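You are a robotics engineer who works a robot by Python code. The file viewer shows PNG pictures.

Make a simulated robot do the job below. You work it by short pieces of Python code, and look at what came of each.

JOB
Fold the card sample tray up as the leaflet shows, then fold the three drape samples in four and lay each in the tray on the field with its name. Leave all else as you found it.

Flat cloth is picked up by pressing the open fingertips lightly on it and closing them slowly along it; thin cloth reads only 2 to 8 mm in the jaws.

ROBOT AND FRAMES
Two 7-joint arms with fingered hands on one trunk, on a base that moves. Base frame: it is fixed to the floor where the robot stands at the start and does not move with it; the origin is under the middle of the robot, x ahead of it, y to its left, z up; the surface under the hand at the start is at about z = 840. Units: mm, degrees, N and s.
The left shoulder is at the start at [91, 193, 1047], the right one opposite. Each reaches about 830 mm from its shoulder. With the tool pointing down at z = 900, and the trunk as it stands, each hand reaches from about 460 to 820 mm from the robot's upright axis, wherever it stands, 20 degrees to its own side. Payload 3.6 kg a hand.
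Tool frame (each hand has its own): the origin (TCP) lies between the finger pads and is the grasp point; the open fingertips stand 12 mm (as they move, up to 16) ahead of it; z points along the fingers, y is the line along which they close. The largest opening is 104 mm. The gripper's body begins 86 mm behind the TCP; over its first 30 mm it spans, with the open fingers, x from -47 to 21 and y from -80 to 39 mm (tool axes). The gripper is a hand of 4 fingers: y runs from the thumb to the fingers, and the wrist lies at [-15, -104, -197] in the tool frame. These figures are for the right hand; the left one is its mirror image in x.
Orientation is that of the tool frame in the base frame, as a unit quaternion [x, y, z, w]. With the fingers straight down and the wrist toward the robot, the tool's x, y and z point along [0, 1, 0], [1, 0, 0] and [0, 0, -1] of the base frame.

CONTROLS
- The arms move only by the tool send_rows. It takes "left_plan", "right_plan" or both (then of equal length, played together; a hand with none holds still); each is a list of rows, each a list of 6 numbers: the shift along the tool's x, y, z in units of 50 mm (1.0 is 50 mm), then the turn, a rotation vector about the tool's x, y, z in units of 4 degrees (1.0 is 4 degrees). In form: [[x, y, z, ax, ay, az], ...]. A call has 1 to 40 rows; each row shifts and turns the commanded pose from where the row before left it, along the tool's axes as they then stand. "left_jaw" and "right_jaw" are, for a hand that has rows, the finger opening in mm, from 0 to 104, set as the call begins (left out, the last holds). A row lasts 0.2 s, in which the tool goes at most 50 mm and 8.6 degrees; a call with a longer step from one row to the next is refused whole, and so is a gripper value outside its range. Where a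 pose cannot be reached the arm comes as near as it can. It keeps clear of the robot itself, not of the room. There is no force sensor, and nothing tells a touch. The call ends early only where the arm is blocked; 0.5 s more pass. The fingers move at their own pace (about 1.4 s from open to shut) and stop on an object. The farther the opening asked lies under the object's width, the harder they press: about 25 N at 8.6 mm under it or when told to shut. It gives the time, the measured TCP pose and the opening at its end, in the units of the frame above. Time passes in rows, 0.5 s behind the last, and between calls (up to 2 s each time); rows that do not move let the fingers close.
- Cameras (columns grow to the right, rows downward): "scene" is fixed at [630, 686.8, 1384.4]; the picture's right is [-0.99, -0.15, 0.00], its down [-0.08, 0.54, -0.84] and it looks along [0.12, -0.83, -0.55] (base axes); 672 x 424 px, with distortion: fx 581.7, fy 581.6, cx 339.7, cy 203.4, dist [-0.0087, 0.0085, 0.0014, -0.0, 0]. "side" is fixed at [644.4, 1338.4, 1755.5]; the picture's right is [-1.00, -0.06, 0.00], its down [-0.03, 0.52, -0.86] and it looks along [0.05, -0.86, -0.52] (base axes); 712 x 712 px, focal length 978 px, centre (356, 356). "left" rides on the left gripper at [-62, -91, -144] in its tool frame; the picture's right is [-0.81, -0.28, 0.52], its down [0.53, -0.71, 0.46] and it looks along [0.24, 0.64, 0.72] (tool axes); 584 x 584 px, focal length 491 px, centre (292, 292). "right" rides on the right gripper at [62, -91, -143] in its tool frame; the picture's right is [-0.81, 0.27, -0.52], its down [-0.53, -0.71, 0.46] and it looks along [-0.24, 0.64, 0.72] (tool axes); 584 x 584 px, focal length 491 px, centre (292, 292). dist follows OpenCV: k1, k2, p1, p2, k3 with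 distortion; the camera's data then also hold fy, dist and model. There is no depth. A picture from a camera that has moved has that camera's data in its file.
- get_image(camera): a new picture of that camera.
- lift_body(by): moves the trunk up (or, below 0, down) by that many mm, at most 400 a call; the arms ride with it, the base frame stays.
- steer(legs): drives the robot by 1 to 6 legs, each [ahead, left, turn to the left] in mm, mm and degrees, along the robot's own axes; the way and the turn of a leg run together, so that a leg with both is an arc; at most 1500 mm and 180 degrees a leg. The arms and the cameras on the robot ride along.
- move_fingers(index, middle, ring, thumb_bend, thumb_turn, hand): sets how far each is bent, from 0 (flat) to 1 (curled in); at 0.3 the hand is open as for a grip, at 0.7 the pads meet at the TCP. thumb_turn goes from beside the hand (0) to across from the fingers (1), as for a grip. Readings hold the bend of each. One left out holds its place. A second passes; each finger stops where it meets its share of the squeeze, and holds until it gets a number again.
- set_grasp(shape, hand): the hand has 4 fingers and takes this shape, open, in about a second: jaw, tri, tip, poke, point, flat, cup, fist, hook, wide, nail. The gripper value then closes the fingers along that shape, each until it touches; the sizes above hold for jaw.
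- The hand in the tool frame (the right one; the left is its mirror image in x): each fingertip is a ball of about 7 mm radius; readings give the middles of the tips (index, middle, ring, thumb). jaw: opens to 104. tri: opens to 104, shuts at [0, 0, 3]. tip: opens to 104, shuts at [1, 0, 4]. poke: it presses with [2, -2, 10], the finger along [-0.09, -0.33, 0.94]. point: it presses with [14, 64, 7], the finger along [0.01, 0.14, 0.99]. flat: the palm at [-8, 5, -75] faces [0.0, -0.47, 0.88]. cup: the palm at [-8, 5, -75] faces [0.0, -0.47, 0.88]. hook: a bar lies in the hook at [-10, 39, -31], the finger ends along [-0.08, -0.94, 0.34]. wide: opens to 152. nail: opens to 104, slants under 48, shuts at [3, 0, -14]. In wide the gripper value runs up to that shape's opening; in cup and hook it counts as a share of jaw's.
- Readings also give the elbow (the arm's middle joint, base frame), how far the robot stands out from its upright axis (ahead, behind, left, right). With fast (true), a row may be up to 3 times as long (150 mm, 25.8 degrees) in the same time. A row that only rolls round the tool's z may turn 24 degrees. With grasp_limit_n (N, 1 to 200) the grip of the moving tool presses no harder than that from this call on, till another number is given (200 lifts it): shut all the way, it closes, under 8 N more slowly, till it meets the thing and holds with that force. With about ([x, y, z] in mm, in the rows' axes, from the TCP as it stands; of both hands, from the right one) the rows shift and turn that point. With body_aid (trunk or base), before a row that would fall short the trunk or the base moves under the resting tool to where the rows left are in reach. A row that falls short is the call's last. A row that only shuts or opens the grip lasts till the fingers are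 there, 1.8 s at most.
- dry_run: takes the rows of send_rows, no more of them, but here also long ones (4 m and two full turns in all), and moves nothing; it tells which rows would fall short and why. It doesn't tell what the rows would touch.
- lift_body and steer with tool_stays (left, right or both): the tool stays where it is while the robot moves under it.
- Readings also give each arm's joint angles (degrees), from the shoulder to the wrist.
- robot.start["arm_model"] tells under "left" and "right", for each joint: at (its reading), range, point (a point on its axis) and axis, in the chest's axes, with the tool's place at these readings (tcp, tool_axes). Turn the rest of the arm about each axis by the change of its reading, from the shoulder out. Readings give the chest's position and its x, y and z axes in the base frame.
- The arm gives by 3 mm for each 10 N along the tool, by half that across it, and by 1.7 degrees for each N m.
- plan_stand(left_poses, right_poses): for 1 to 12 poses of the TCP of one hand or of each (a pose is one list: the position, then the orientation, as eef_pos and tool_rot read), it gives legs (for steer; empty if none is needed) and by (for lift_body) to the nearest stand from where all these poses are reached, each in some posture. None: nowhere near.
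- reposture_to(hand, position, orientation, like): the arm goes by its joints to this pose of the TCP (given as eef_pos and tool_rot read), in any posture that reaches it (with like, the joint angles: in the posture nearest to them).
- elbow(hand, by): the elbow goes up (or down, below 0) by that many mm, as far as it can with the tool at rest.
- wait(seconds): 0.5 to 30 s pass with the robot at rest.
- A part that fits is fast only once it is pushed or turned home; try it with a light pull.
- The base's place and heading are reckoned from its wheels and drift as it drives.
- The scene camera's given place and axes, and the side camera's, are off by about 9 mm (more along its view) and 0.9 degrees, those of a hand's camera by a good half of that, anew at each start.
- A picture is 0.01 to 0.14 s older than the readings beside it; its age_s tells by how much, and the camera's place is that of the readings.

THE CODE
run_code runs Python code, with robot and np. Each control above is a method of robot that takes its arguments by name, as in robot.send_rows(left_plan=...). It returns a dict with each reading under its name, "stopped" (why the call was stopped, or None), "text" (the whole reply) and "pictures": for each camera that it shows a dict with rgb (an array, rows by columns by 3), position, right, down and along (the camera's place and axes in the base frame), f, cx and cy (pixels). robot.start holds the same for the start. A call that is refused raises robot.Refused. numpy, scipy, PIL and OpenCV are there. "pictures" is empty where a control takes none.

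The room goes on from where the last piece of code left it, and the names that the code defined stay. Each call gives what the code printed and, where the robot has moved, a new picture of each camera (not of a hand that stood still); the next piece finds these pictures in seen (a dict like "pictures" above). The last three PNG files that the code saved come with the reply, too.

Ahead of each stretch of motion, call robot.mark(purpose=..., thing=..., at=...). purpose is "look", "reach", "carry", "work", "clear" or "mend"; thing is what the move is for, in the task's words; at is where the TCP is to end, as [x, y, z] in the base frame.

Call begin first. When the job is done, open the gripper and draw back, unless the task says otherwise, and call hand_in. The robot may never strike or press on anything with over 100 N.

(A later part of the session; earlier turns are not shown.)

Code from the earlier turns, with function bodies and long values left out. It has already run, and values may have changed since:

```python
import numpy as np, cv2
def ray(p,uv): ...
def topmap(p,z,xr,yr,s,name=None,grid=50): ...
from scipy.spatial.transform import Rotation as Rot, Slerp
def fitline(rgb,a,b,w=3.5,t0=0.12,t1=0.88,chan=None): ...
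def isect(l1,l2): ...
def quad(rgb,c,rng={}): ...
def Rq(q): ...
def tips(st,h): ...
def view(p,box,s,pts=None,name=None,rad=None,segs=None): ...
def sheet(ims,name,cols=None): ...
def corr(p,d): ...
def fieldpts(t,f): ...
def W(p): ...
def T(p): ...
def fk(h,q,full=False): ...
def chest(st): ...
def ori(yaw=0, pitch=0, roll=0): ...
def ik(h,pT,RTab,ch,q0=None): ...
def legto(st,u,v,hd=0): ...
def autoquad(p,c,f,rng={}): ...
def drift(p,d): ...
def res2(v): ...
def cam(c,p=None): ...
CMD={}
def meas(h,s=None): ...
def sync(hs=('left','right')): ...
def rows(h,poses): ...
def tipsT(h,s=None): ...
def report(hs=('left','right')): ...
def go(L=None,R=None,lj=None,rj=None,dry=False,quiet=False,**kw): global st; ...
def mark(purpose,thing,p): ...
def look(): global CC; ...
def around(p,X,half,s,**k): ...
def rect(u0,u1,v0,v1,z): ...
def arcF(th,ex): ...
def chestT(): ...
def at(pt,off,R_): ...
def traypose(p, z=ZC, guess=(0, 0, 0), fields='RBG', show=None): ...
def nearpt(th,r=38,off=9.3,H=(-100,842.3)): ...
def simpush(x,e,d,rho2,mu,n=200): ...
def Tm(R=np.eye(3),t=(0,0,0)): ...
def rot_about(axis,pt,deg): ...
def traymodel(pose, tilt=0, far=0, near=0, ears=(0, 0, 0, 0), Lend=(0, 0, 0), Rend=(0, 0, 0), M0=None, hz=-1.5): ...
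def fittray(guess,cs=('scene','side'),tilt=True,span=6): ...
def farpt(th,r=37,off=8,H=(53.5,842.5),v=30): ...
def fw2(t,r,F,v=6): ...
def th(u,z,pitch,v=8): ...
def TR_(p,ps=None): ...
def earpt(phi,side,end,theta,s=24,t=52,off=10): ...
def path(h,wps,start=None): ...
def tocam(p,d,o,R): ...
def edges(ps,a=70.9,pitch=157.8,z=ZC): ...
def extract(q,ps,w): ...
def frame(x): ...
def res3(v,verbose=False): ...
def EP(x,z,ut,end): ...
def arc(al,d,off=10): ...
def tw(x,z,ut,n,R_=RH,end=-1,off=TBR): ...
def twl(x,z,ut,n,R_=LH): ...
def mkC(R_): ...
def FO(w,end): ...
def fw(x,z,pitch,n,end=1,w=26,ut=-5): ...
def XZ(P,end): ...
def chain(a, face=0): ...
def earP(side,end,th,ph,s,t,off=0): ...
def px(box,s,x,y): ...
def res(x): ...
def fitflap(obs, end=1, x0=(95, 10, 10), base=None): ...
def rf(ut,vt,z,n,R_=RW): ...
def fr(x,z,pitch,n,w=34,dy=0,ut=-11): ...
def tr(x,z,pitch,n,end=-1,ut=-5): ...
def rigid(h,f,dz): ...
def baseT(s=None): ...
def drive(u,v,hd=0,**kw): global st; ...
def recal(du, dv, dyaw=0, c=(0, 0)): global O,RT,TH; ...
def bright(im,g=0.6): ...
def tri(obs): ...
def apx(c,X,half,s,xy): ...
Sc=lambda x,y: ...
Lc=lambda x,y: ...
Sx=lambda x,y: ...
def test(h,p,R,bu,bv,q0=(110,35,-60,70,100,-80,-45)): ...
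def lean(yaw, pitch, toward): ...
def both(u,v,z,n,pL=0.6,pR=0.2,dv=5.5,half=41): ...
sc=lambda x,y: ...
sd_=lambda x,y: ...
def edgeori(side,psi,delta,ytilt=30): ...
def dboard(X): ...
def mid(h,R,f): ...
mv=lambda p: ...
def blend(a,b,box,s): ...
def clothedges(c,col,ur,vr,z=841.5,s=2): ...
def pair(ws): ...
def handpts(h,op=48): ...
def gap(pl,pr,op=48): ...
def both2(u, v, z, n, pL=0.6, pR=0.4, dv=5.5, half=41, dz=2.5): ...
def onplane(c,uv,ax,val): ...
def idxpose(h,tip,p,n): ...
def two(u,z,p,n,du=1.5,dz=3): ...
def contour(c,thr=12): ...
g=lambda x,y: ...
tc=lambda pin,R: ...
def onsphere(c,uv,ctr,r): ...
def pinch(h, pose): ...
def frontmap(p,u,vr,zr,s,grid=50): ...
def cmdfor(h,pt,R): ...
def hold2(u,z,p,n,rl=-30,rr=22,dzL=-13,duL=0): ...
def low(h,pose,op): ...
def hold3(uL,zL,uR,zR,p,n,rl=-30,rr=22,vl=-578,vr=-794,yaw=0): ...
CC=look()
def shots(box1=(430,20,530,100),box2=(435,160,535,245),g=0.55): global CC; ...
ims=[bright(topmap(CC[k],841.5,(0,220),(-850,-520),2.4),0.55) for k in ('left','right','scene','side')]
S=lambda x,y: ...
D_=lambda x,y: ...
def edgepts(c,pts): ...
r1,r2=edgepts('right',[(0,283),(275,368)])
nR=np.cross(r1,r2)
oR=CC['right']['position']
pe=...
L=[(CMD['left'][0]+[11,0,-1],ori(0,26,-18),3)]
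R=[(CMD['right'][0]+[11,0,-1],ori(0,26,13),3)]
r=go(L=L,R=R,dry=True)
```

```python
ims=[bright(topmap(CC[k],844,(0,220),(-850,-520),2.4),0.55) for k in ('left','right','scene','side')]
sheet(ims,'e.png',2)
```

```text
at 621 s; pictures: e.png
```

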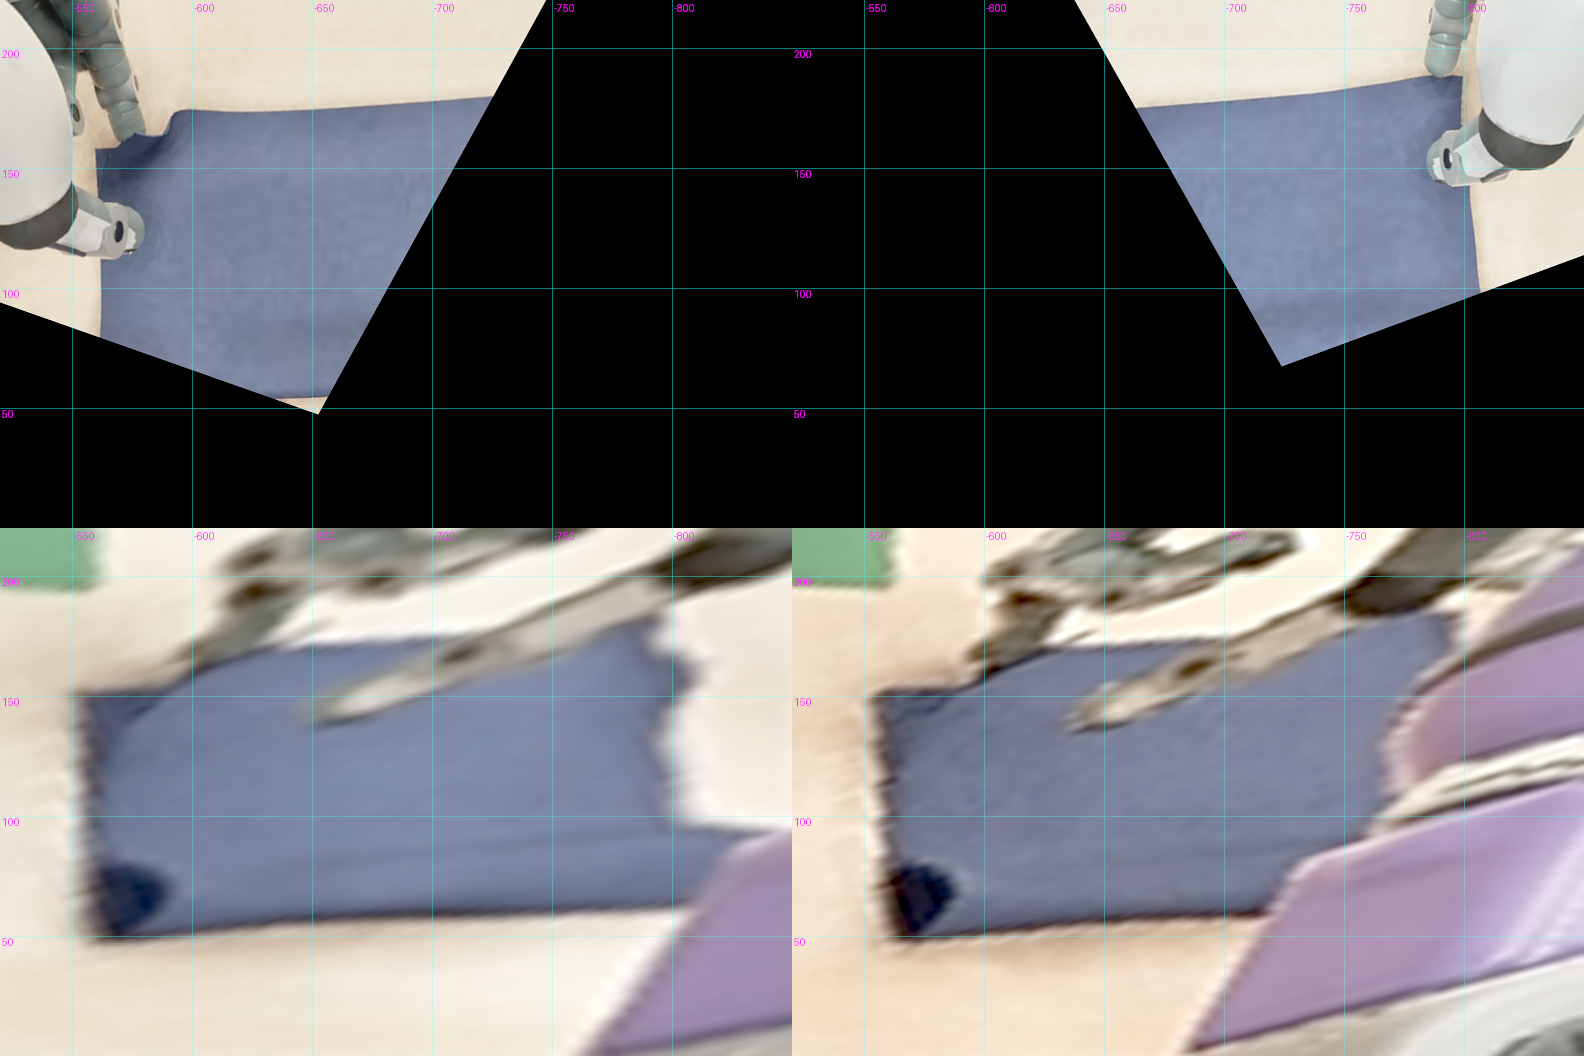

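```python
def opp(u,v,z,n,tilt=0,half=40,sk=0.0,yaw=0,pL=0.6,pR=0.4,lL=6,lR=-14):
    # measured-place version: tilt>0 lays the crest toward +v
    RL=Rot.from_euler('z',yaw,degrees=True).as_matrix()@lean(-90,pL-tilt,lL); RR=Rot.from_euler('z',yaw,degrees=True).as_matrix()@lean(90,pR+tilt,lR)
    return ((u+half+2.5,v+3.3+sk,z+1.75),RL,n),((u-half+1.5,v-2.2-sk,z-0.75),RR,n)
for tl in (0,10,20,30,-10,-20,-30):
    a,b=opp(7,0,870,1,tl); print(tl,[gap((np.array(a[0]),a[1]),(np.array(b[0]),b[1]),op).round(1) for op in (0,34,48)],low('left',(np.array(a[0]),a[1]),34)[0],low('right',(np.array(b[0]),b[1]),34)[0])
for bv in (-110,-60,-20):
  for (v,z,tl) in ((-150,975,0),(-9,868,0),(-9,868,22),(45,870,10)):
    a,b=opp(7,v,z,1,tl)
    print(bv,v,tl,test('left',np.array(a[0]),a[1],-560,bv),test('right',np.array(b[0]),b[1],-560,bv))
uc,vc=110.5,-684.5
hov=opp(uc,vc,886,5,sk=2.5,yaw=3.3)
L=[(CMD['left'][0]+[16,3,3],ori(-4,22,-16),2),(np.array([172,-600,905.]),mid('left',hov[0][1],0.42),5),(np.array([160,-660,905.]),mid('left',hov[0][1],0.85),5),(hov[0][0],hov[0][1],3)]
R=[(CMD['right'][0]+[3,-3,12],ori(6,22,12),2),(np.array([135,-780,910.]),mid('right',hov[1][1],0.42),5),(np.array([80,-715,905.]),mid('right',hov[1][1],0.85),5),(hov[1][0],hov[1][1],3)]
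PL=path('left',L);PR=path('right',R); print([gap(a,b,48).round(0) for a,b in zip(PL,PR)]); print([low('left',a,48)[0] for a in PL],[low('right',a,48)[0] for a in PR])
r=go(L=L,R=R,dry=True)
```

```text
0 [np.float64(35.4), np.float64(36.9), np.float64(38.1)] 858.5 856.2
10 [np.float64(33.0), np.float64(34.5), np.float64(35.8)] 854.9 852.2
20 [np.float64(30.1), np.float64(31.7), np.float64(33.0)] 851.0 848.5
30 [np.float64(26.8), np.float64(28.5), np.float64(29.8)] 847.4 845.1
-10 [np.float64(37.2), np.float64(38.7), np.float64(39.9)] 854.4 852.5
-20 [np.float64(36.9), np.float64(39.9), np.float64(41.1)] 850.6 848.7
-30 [np.float64(35.6), np.float64(38.8), np.float64(40.2)] 847.2 845.2
-110 -150 0 ([130, 5, -66, 40, 107, -91, -49], 0.0, 24) ([122, 38, -63, 101, 98, -77, -31], 0.0, 38)
-110 -9 0 ([118, 27, -69, 56, 109, -88, -59], 0.0, 27) ([113, 18, -72, 95, 78, -66, -21], 0.0, 41)
-110 -9 22 ([104, 29, -49, 56, 114, -87, -66], 0.0, 28) ([126, 6, -84, 84, 80, -79, -13], 0.0, 29)
-110 45 10 ([113, 33, -61, 53, 114, -91, -68], 0.0, 24) ([121, 4, -79, 82, 78, -71, -15], 0.0, 27)
-60 -150 0 ([132, -5, -65, 28, 105, -90, -51], 0.0, 18) ([121, 45, -61, 102, 102, -78, -37], 0.0, 37)
-60 -9 0 ([117, 21, -68, 56, 106, -86, -55], 0.0, 29) ([112, 27, -70, 101, 81, -67, -24], 0.0, 43)
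-60 -9 22 ([104, 25, -49, 58, 111, -83, -62], 0.0, 32) ([126, 15, -83, 92, 80, -79, -14], 0.0, 36)
-60 45 10 ([112, 29, -60, 56, 112, -87, -62], 0.0, 28) ([120, 13, -78, 91, 78, -72, -16], 0.0, 36)
-20 -150 0 ([136, -16, -73, 11, 112, -88, -57], 3.9, 7) ([120, 50, -60, 102, 105, -79, -42], 0.0, 36)
-20 -9 0 ([118, 16, -68, 54, 105, -84, -52], 0.0, 31) ([111, 33, -68, 104, 84, -67, -28], 0.0, 40)
-20 -9 22 ([104, 21, -49, 59, 109, -80, -59], 0.0, 35) ([125, 22, -83, 97, 81, -79, -16], 0.0, 36)
-20 45 10 ([112, 25, -60, 58, 109, -85, -58], 0.0, 30) ([119, 20, -77, 96, 79, -73, -18], 0.0, 42)
[np.float64(145.0), np.float64(146.0), np.float64(153.0), np.float64(158.0), np.float64(155.0), np.float64(133.0), np.float64(113.0), np.float64(91.0), np.float64(71.0), np.float64(52.0), np.float64(37.0), np.float64(39.0), np.float64(41.0), np.float64(38.0), np.float64(39.0)]
[849.4, 852.1, 857.3, 865.4, 874.3, 881.6, 885.2, 886.4, 887.6, 888.7, 889.7, 890.6, 887.3, 880.1, 874.4] [850.0, 857.5, 865.4, 874.2, 882.3, 888.6, 891.8, 892.9, 893.4, 893.4, 892.8, 891.6, 886.7, 878.6, 872.2]
left rows 15 max step [14.1  8. ]
right rows 15 max step [20.2  9. ]
every row is in reach
left fingertips at the last pose, as now bent (base frame): [[521.0, -892.0, 882.0], [541.0, -873.0, 933.0], [559.0, -875.0, 939.0], [534.0, -851.0, 884.0]]
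right fingertips at the last pose, as now bent (base frame): [[460.0, -829.0, 883.0], [449.0, -851.0, 934.0], [462.0, -858.0, 946.0], [448.0, -870.0, 884.0]]
at 621 s; pictures: scene, side
```

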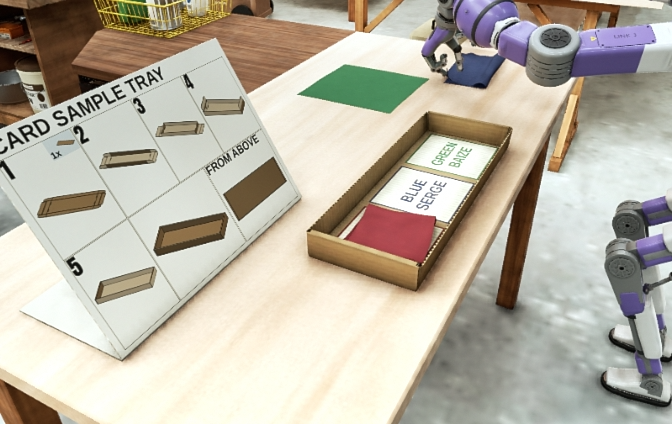

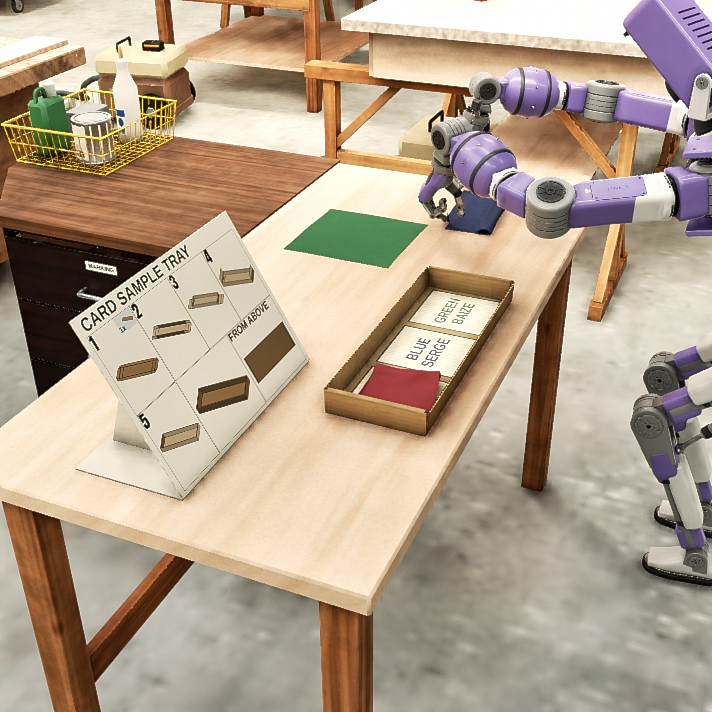

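```python
L=[(CMD['left'][0]+[16,3,3],ori(-4,22,-16),2),(np.array([172,-600,905.]),mid('left',hov[0][1],0.42),5),(np.array([160,-660,905.]),mid('left',hov[0][1],0.85),6),(hov[0][0],hov[0][1],3)]
R=[(CMD['right'][0]+[3,-3,12],ori(8,22,12),2),(np.array([135,-780,910.]),mid('right',hov[1][1],0.42),5),(np.array([80,-715,905.]),mid('right',hov[1][1],0.85),6),(hov[1][0],hov[1][1],3)]
r=go(L=L,R=R,dry=True)
if 'every row' in r['text']:
    mark('reach','blue sample',hov[1][0])
    go(L=L,R=R,lj=48,rj=48)
    shots()
    ims=[bright(topmap(CC[k],845,(0,220),(-850,-520),2.4),0.55) for k in ('left','right','scene','side')]
    sheet(ims,'h.png',2)
```

```text
left rows 16 max step [11.4  6.7]
right rows 16 max step [16.2  7.5]
every row is in reach
left fingertips at the last pose, as now bent (base frame): [[521.0, -892.0, 882.0], [541.0, -873.0, 934.0], [559.0, -875.0, 939.0], [534.0, -851.0, 884.0]]
right fingertips at the last pose, as now bent (base frame): [[460.0, -829.0, 883.0], [449.0, -851.0, 934.0], [462.0, -858.0, 946.0], [448.0, -870.0, 884.0]]
t 624.9 stopped None
left pos [ 147.6 -683.   885.6] err [-5.4 -4.3 -2.1] rot err [ 0.3 -0.6 -0. ] open 47.1 q [118.5, 6.5, -56.4, 39.1, 92.9, -88.8, -54.8]
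   tips [[149.5, -713.7, 880.6], [160.6, -679.9, 932.4], [177.9, -676.2, 937.4], [145.3, -650.9, 883.0]] tool [[0.6, 30.8, 4.5], [8.8, -3.0, -47.8], [25.7, -5.8, -54.3], [-0.2, -32.1, 3.1]]
right pos [  72.2 -684.2  887.1] err [0.2 5.  1.9] rot err [ 0.7 -0.2  0.7] open 47.6 q [117.5, 33.0, -72.5, 93.7, 95.5, -65.7, -40.6]
   tips [[71.0, -653.0, 883.5], [68.9, -688.3, 934.2], [83.1, -691.2, 946.7], [75.0, -715.6, 884.3]] tool [[0.1, 31.2, 3.9], [-8.1, -3.6, -46.6], [-24.7, -7.4, -55.3], [0.0, -31.5, 2.7]]
>> left joints allow a turn about the tool's z of: [0.0, -70.0]
>> right joints allow a turn about the tool's z of: [130.0, -110.0]
at 625 s; pictures: scene, right, left, side, e.png, g.png, h.png
```

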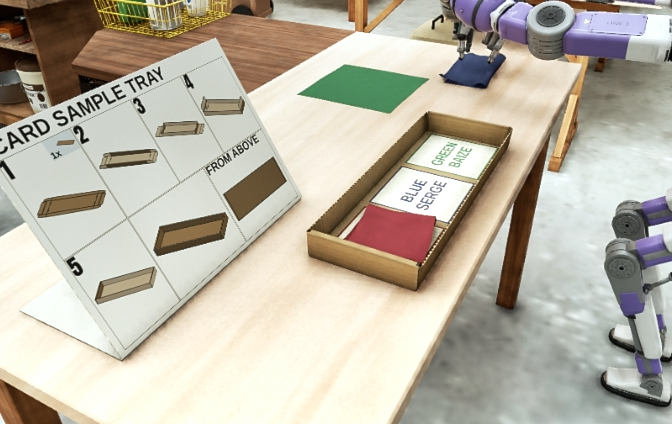

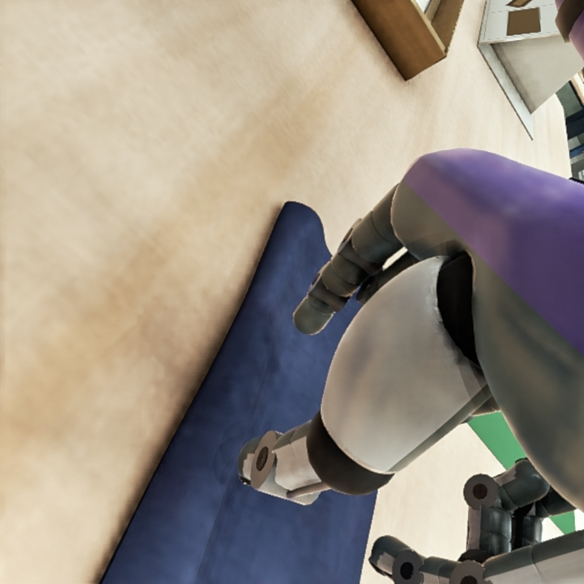

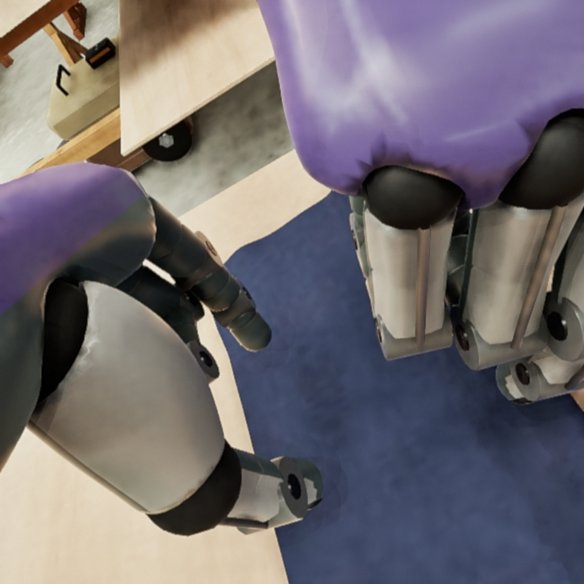

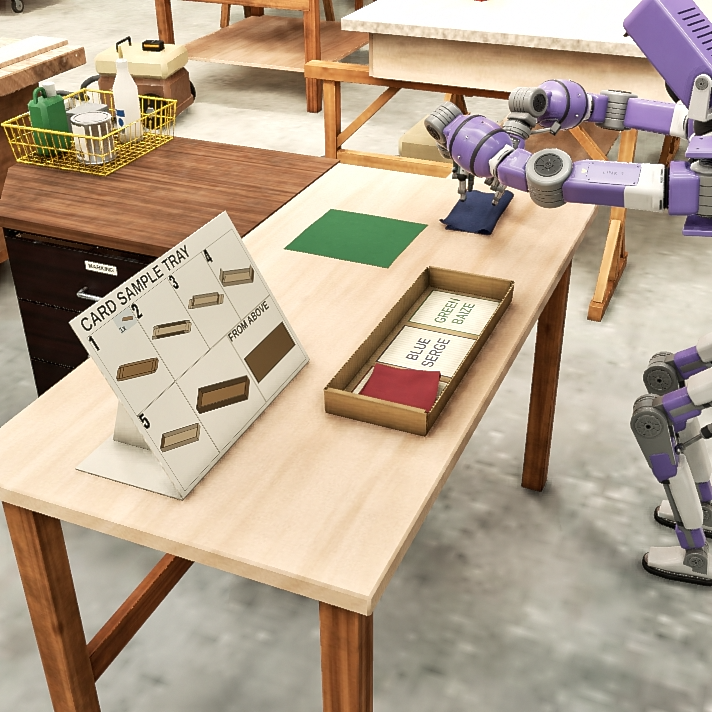

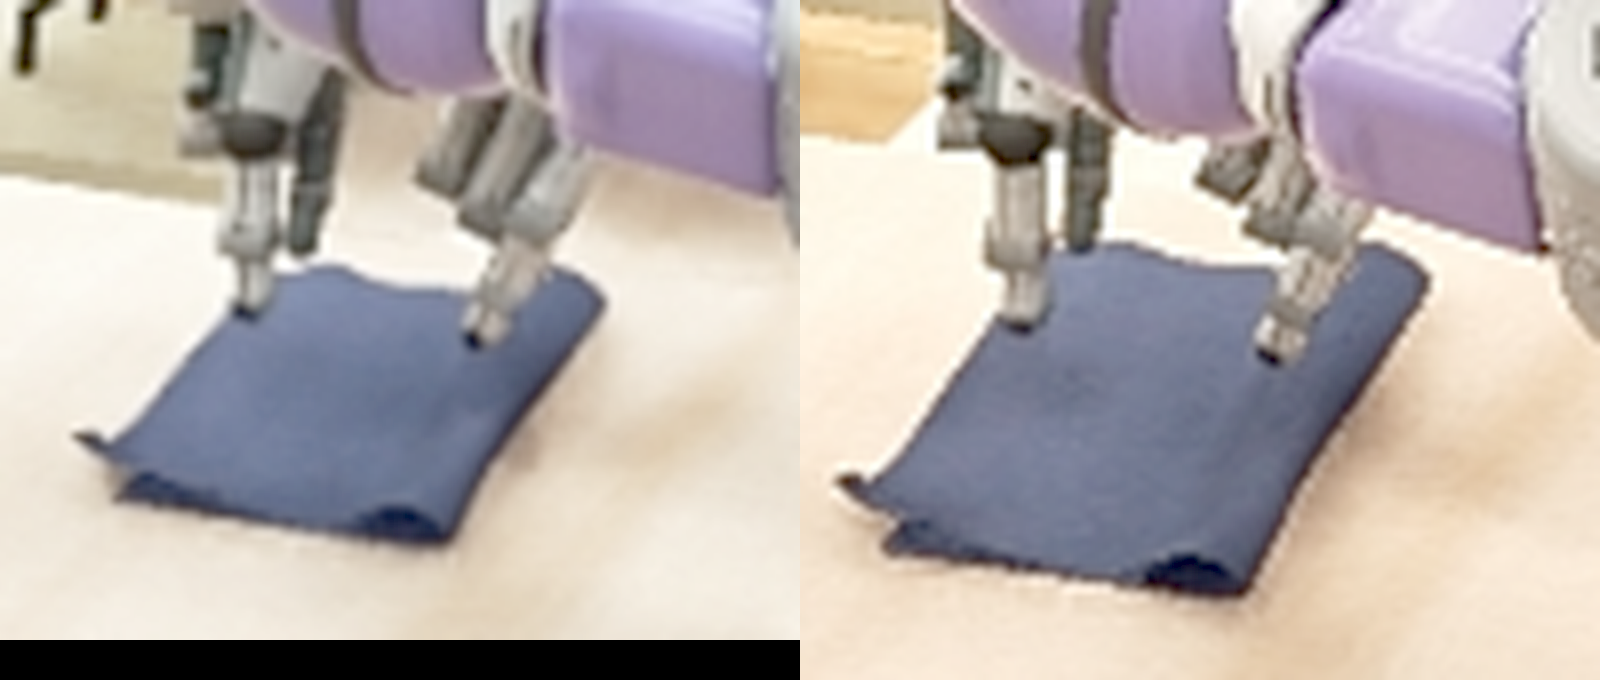

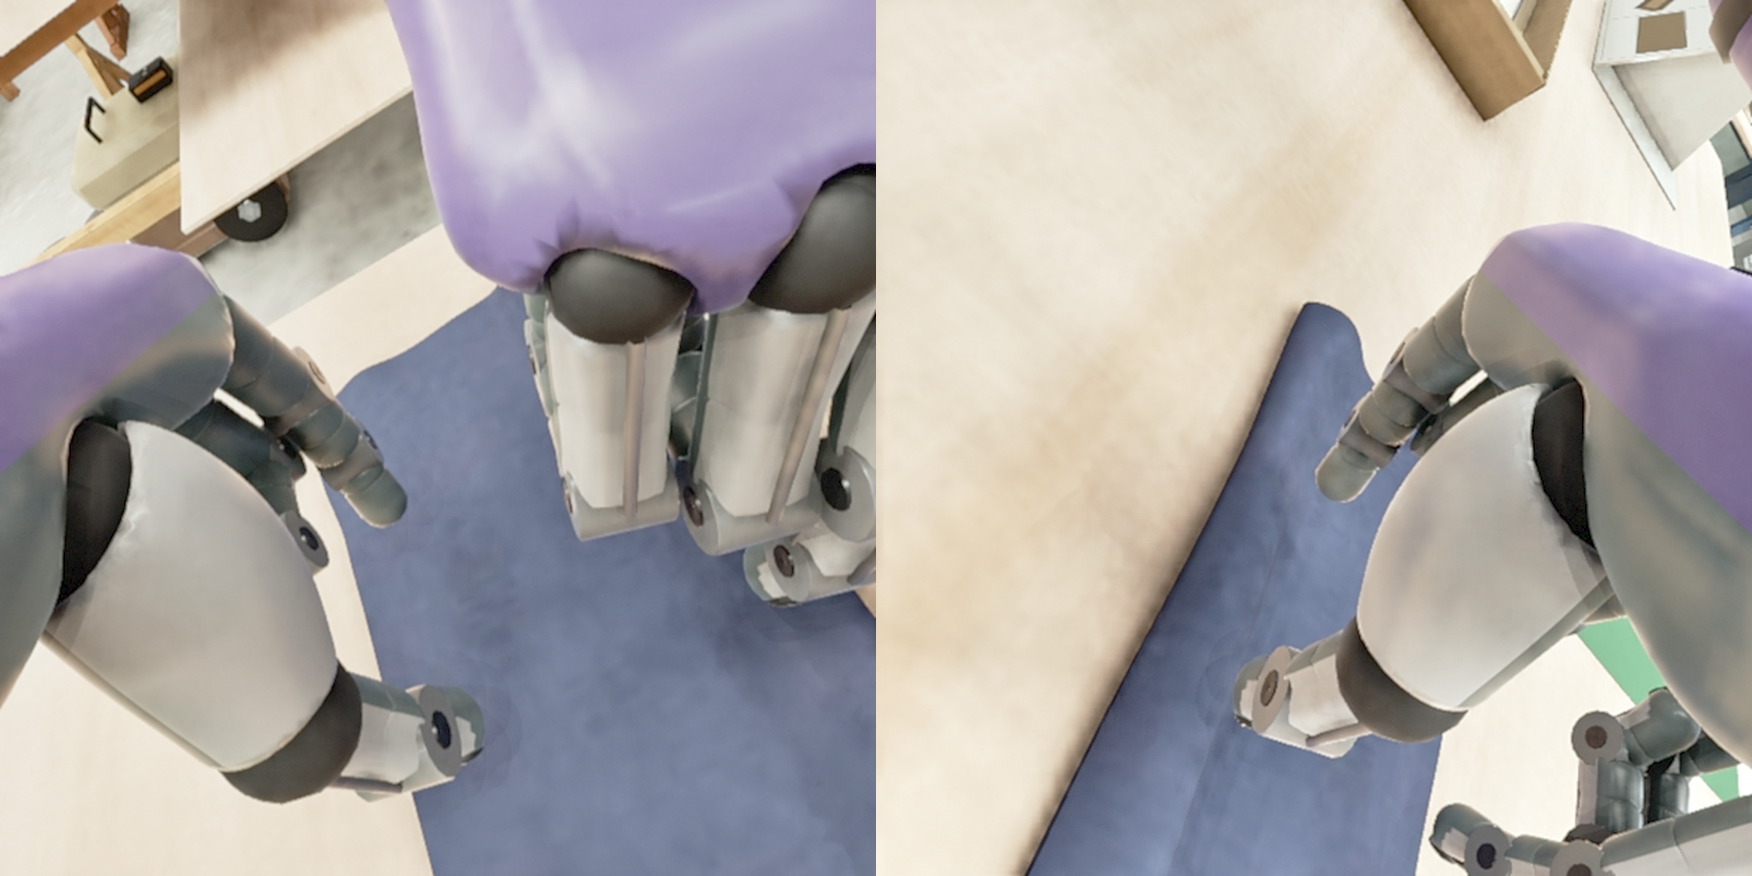

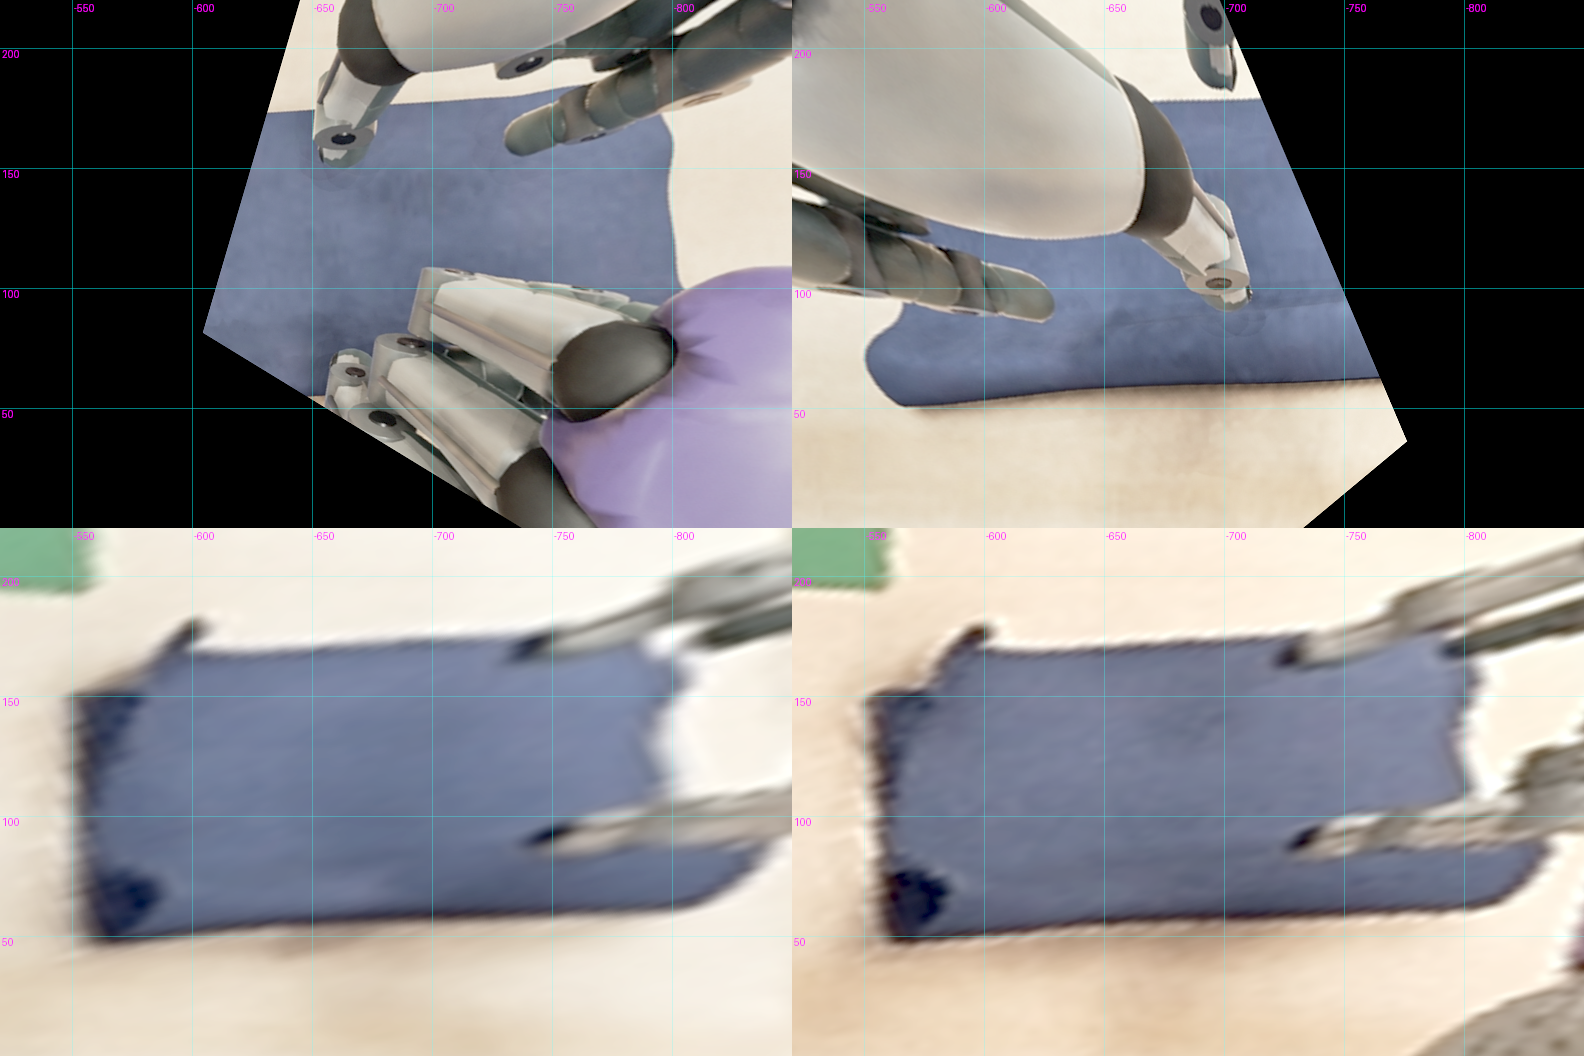

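```python
Rz=Rot.from_euler('z',3.3,degrees=True).as_matrix()
RLp=Rz@lean(-90,0.2,6); RRp=Rz@lean(90,0.2,-14)
pl=CMD['left'][0].copy(); pr=CMD['right'][0].copy()
pl[:2]+=[0,1.3]; pr[:2]+=[1,-3.2]
L=[((pl[0],pl[1],860),RLp,2),((pl[0],pl[1],852.2),RLp,3)]
R=[((pr[0],pr[1],858),RRp,2),((pr[0],pr[1],849.4),RRp,3)]
mark('reach','blue sample',R[-1][0])
go(L=L,R=R)
shots()
```

```text
t 626.1 stopped None
left pos [ 147.5 -681.7  853.9] err [-5.5 -4.3  1.7] rot err [ 0.  -1.  -0.2] open 47.4 q [114.7, 7.3, -56.2, 40.7, 91.7, -86.1, -56.3]
   tips [[149.4, -712.4, 849.3], [160.3, -678.2, 900.8], [177.5, -674.4, 905.8], [145.3, -649.7, 850.9]] tool [[0.6, 30.8, 4.5], [8.8, -3.0, -47.8], [25.7, -5.8, -54.3], [-0.2, -32.1, 3.1]]
right pos [  71.  -688.5  854.3] err [-2.   3.9  4.9] rot err [ 0.5 -0.2  0.6] open 47.9 q [113.7, 33.7, -73.3, 94.2, 93.1, -63.0, -42.0]
   tips [[69.8, -657.3, 850.7], [67.7, -692.6, 901.4], [81.9, -695.5, 913.9], [73.9, -721.1, 851.2]] tool [[0.1, 31.2, 3.9], [-8.1, -3.6, -46.6], [-24.7, -7.4, -55.3], [0.1, -32.8, 3.0]]
>> left joints allow a turn about the tool's z of: [0.0, -70.0]
>> right joints allow a turn about the tool's z of: [140.0, -110.0]
at 626 s; pictures: scene, right, left, side, e.png, g.png
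```

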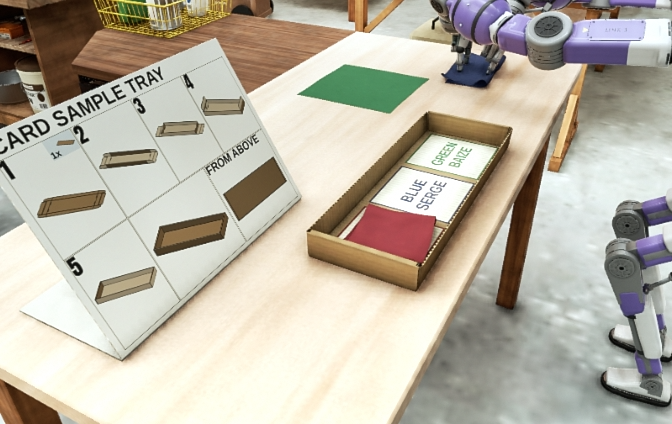

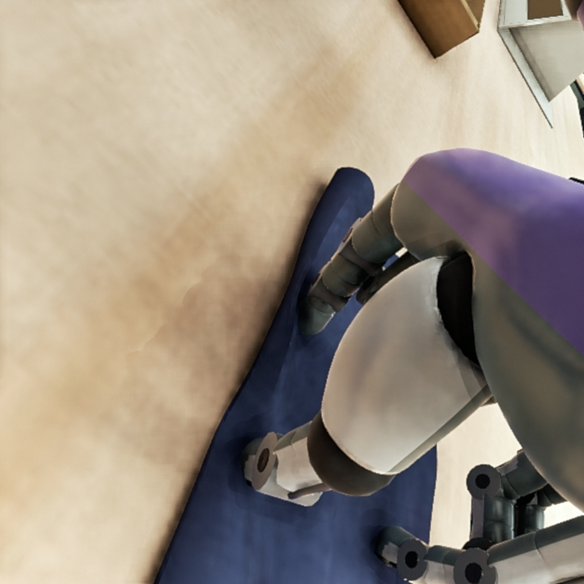

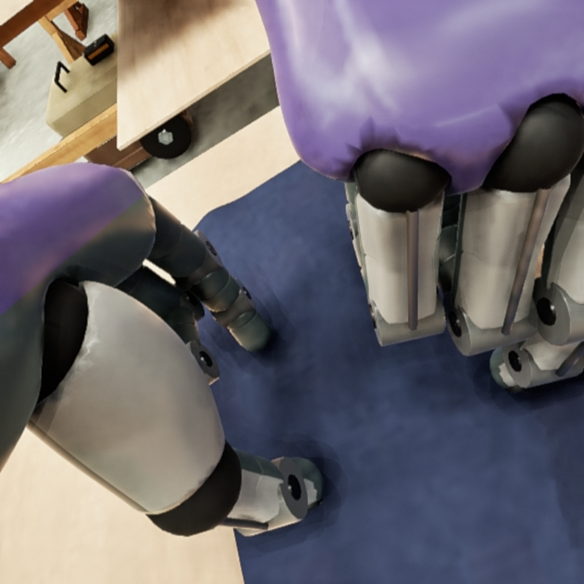

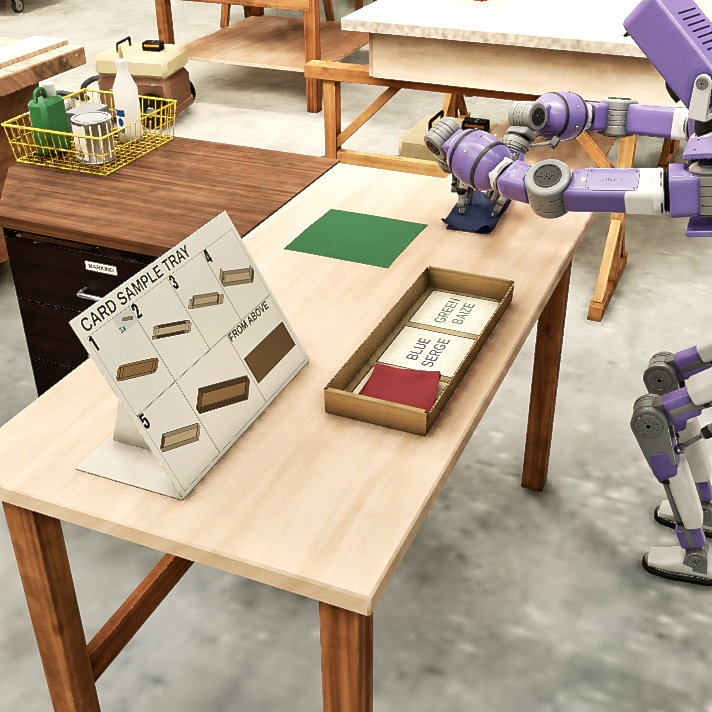

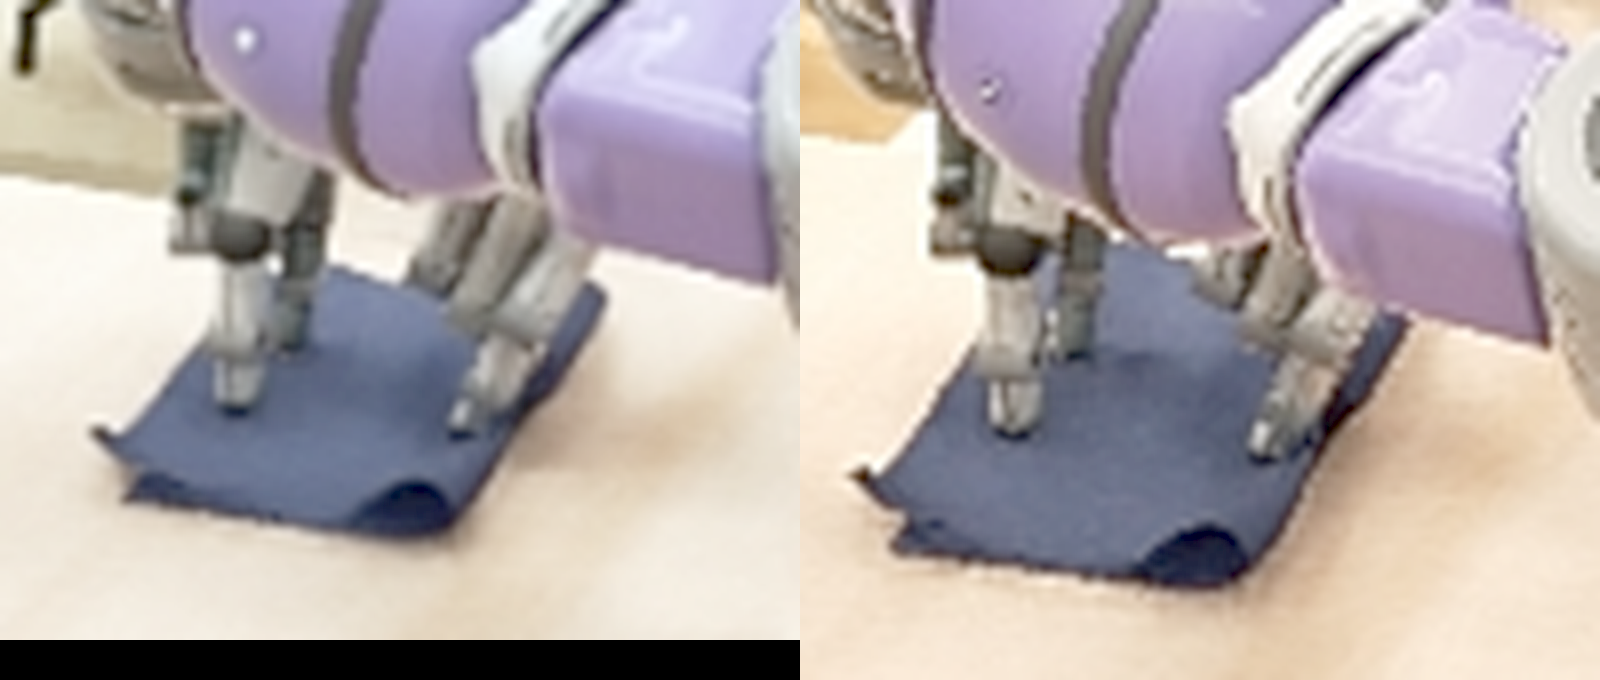

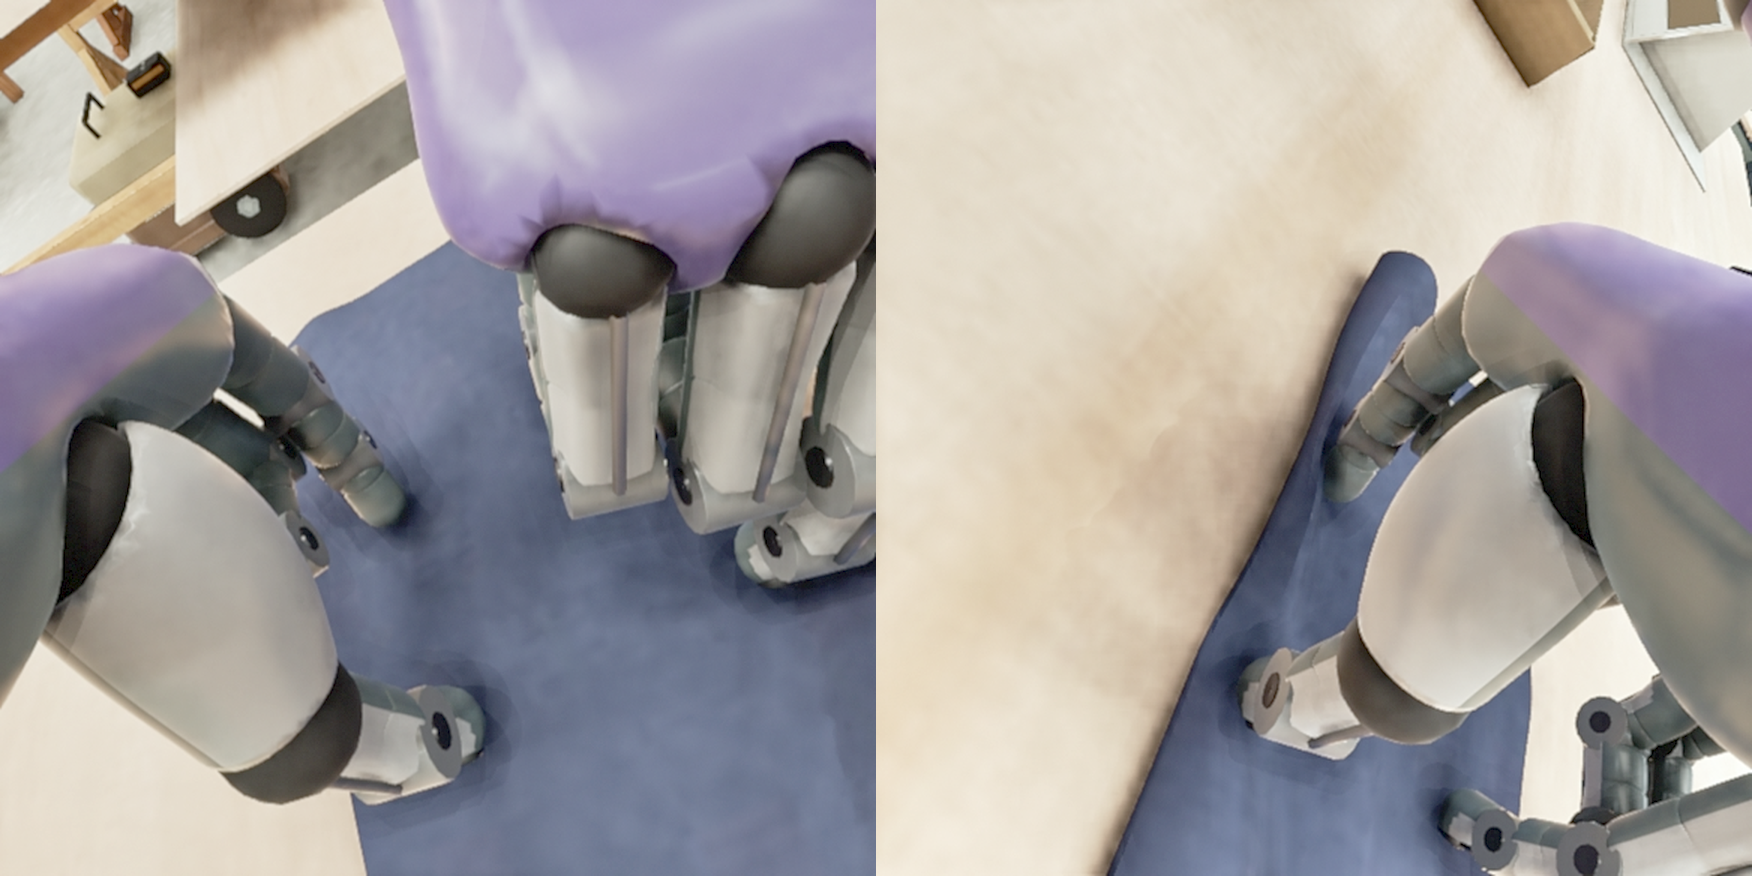

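```python
L=[(CMD['left'][0]+[0,0,0.6],None,2),(None,None,10)];R=[(CMD['right'][0]+[0,0,0.6],None,2),(None,None,10)]
go(L=L,R=R,lj=0,rj=0,grasp_limit_n=7.9)
shots()
```

```text
t 629.2 stopped None
left pos [ 148.4 -681.2  853.4] err [-4.6 -3.8  0.6] rot err [ 0.1 -1.  -0.2] open 0.0 q [114.9, 7.1, -56.1, 40.2, 91.8, -86.3, -56.5]
   tips [[146.8, -685.9, 849.5], [161.4, -677.8, 907.4], [178.4, -673.7, 913.4], [146.6, -669.7, 850.0]] tool [[-1.5, 4.6, 4.0], [8.4, -3.0, -54.9], [25.0, -6.1, -62.4], [-0.9, -11.6, 3.6]]
right pos [  70.8 -688.5  854.3] err [-2.2  3.9  4.3] rot err [ 0.5 -0.2  0.6] open 0.0 q [113.6, 33.7, -73.3, 94.3, 93.0, -62.9, -41.9]
   tips [[69.0, -684.3, 849.5], [66.0, -693.0, 908.0], [80.2, -694.3, 918.9], [73.3, -700.5, 851.8]] tool [[2.7, 4.2, 4.3], [-8.3, -3.9, -53.3], [-24.6, -6.1, -60.4], [-1.0, -12.2, 2.8]]
>> left joints allow a turn about the tool's z of: [0.0, -70.0]
>> right joints allow a turn about the tool's z of: [140.0, -110.0]
at 629 s; pictures: scene, right, left, side, e.png, g.png
```

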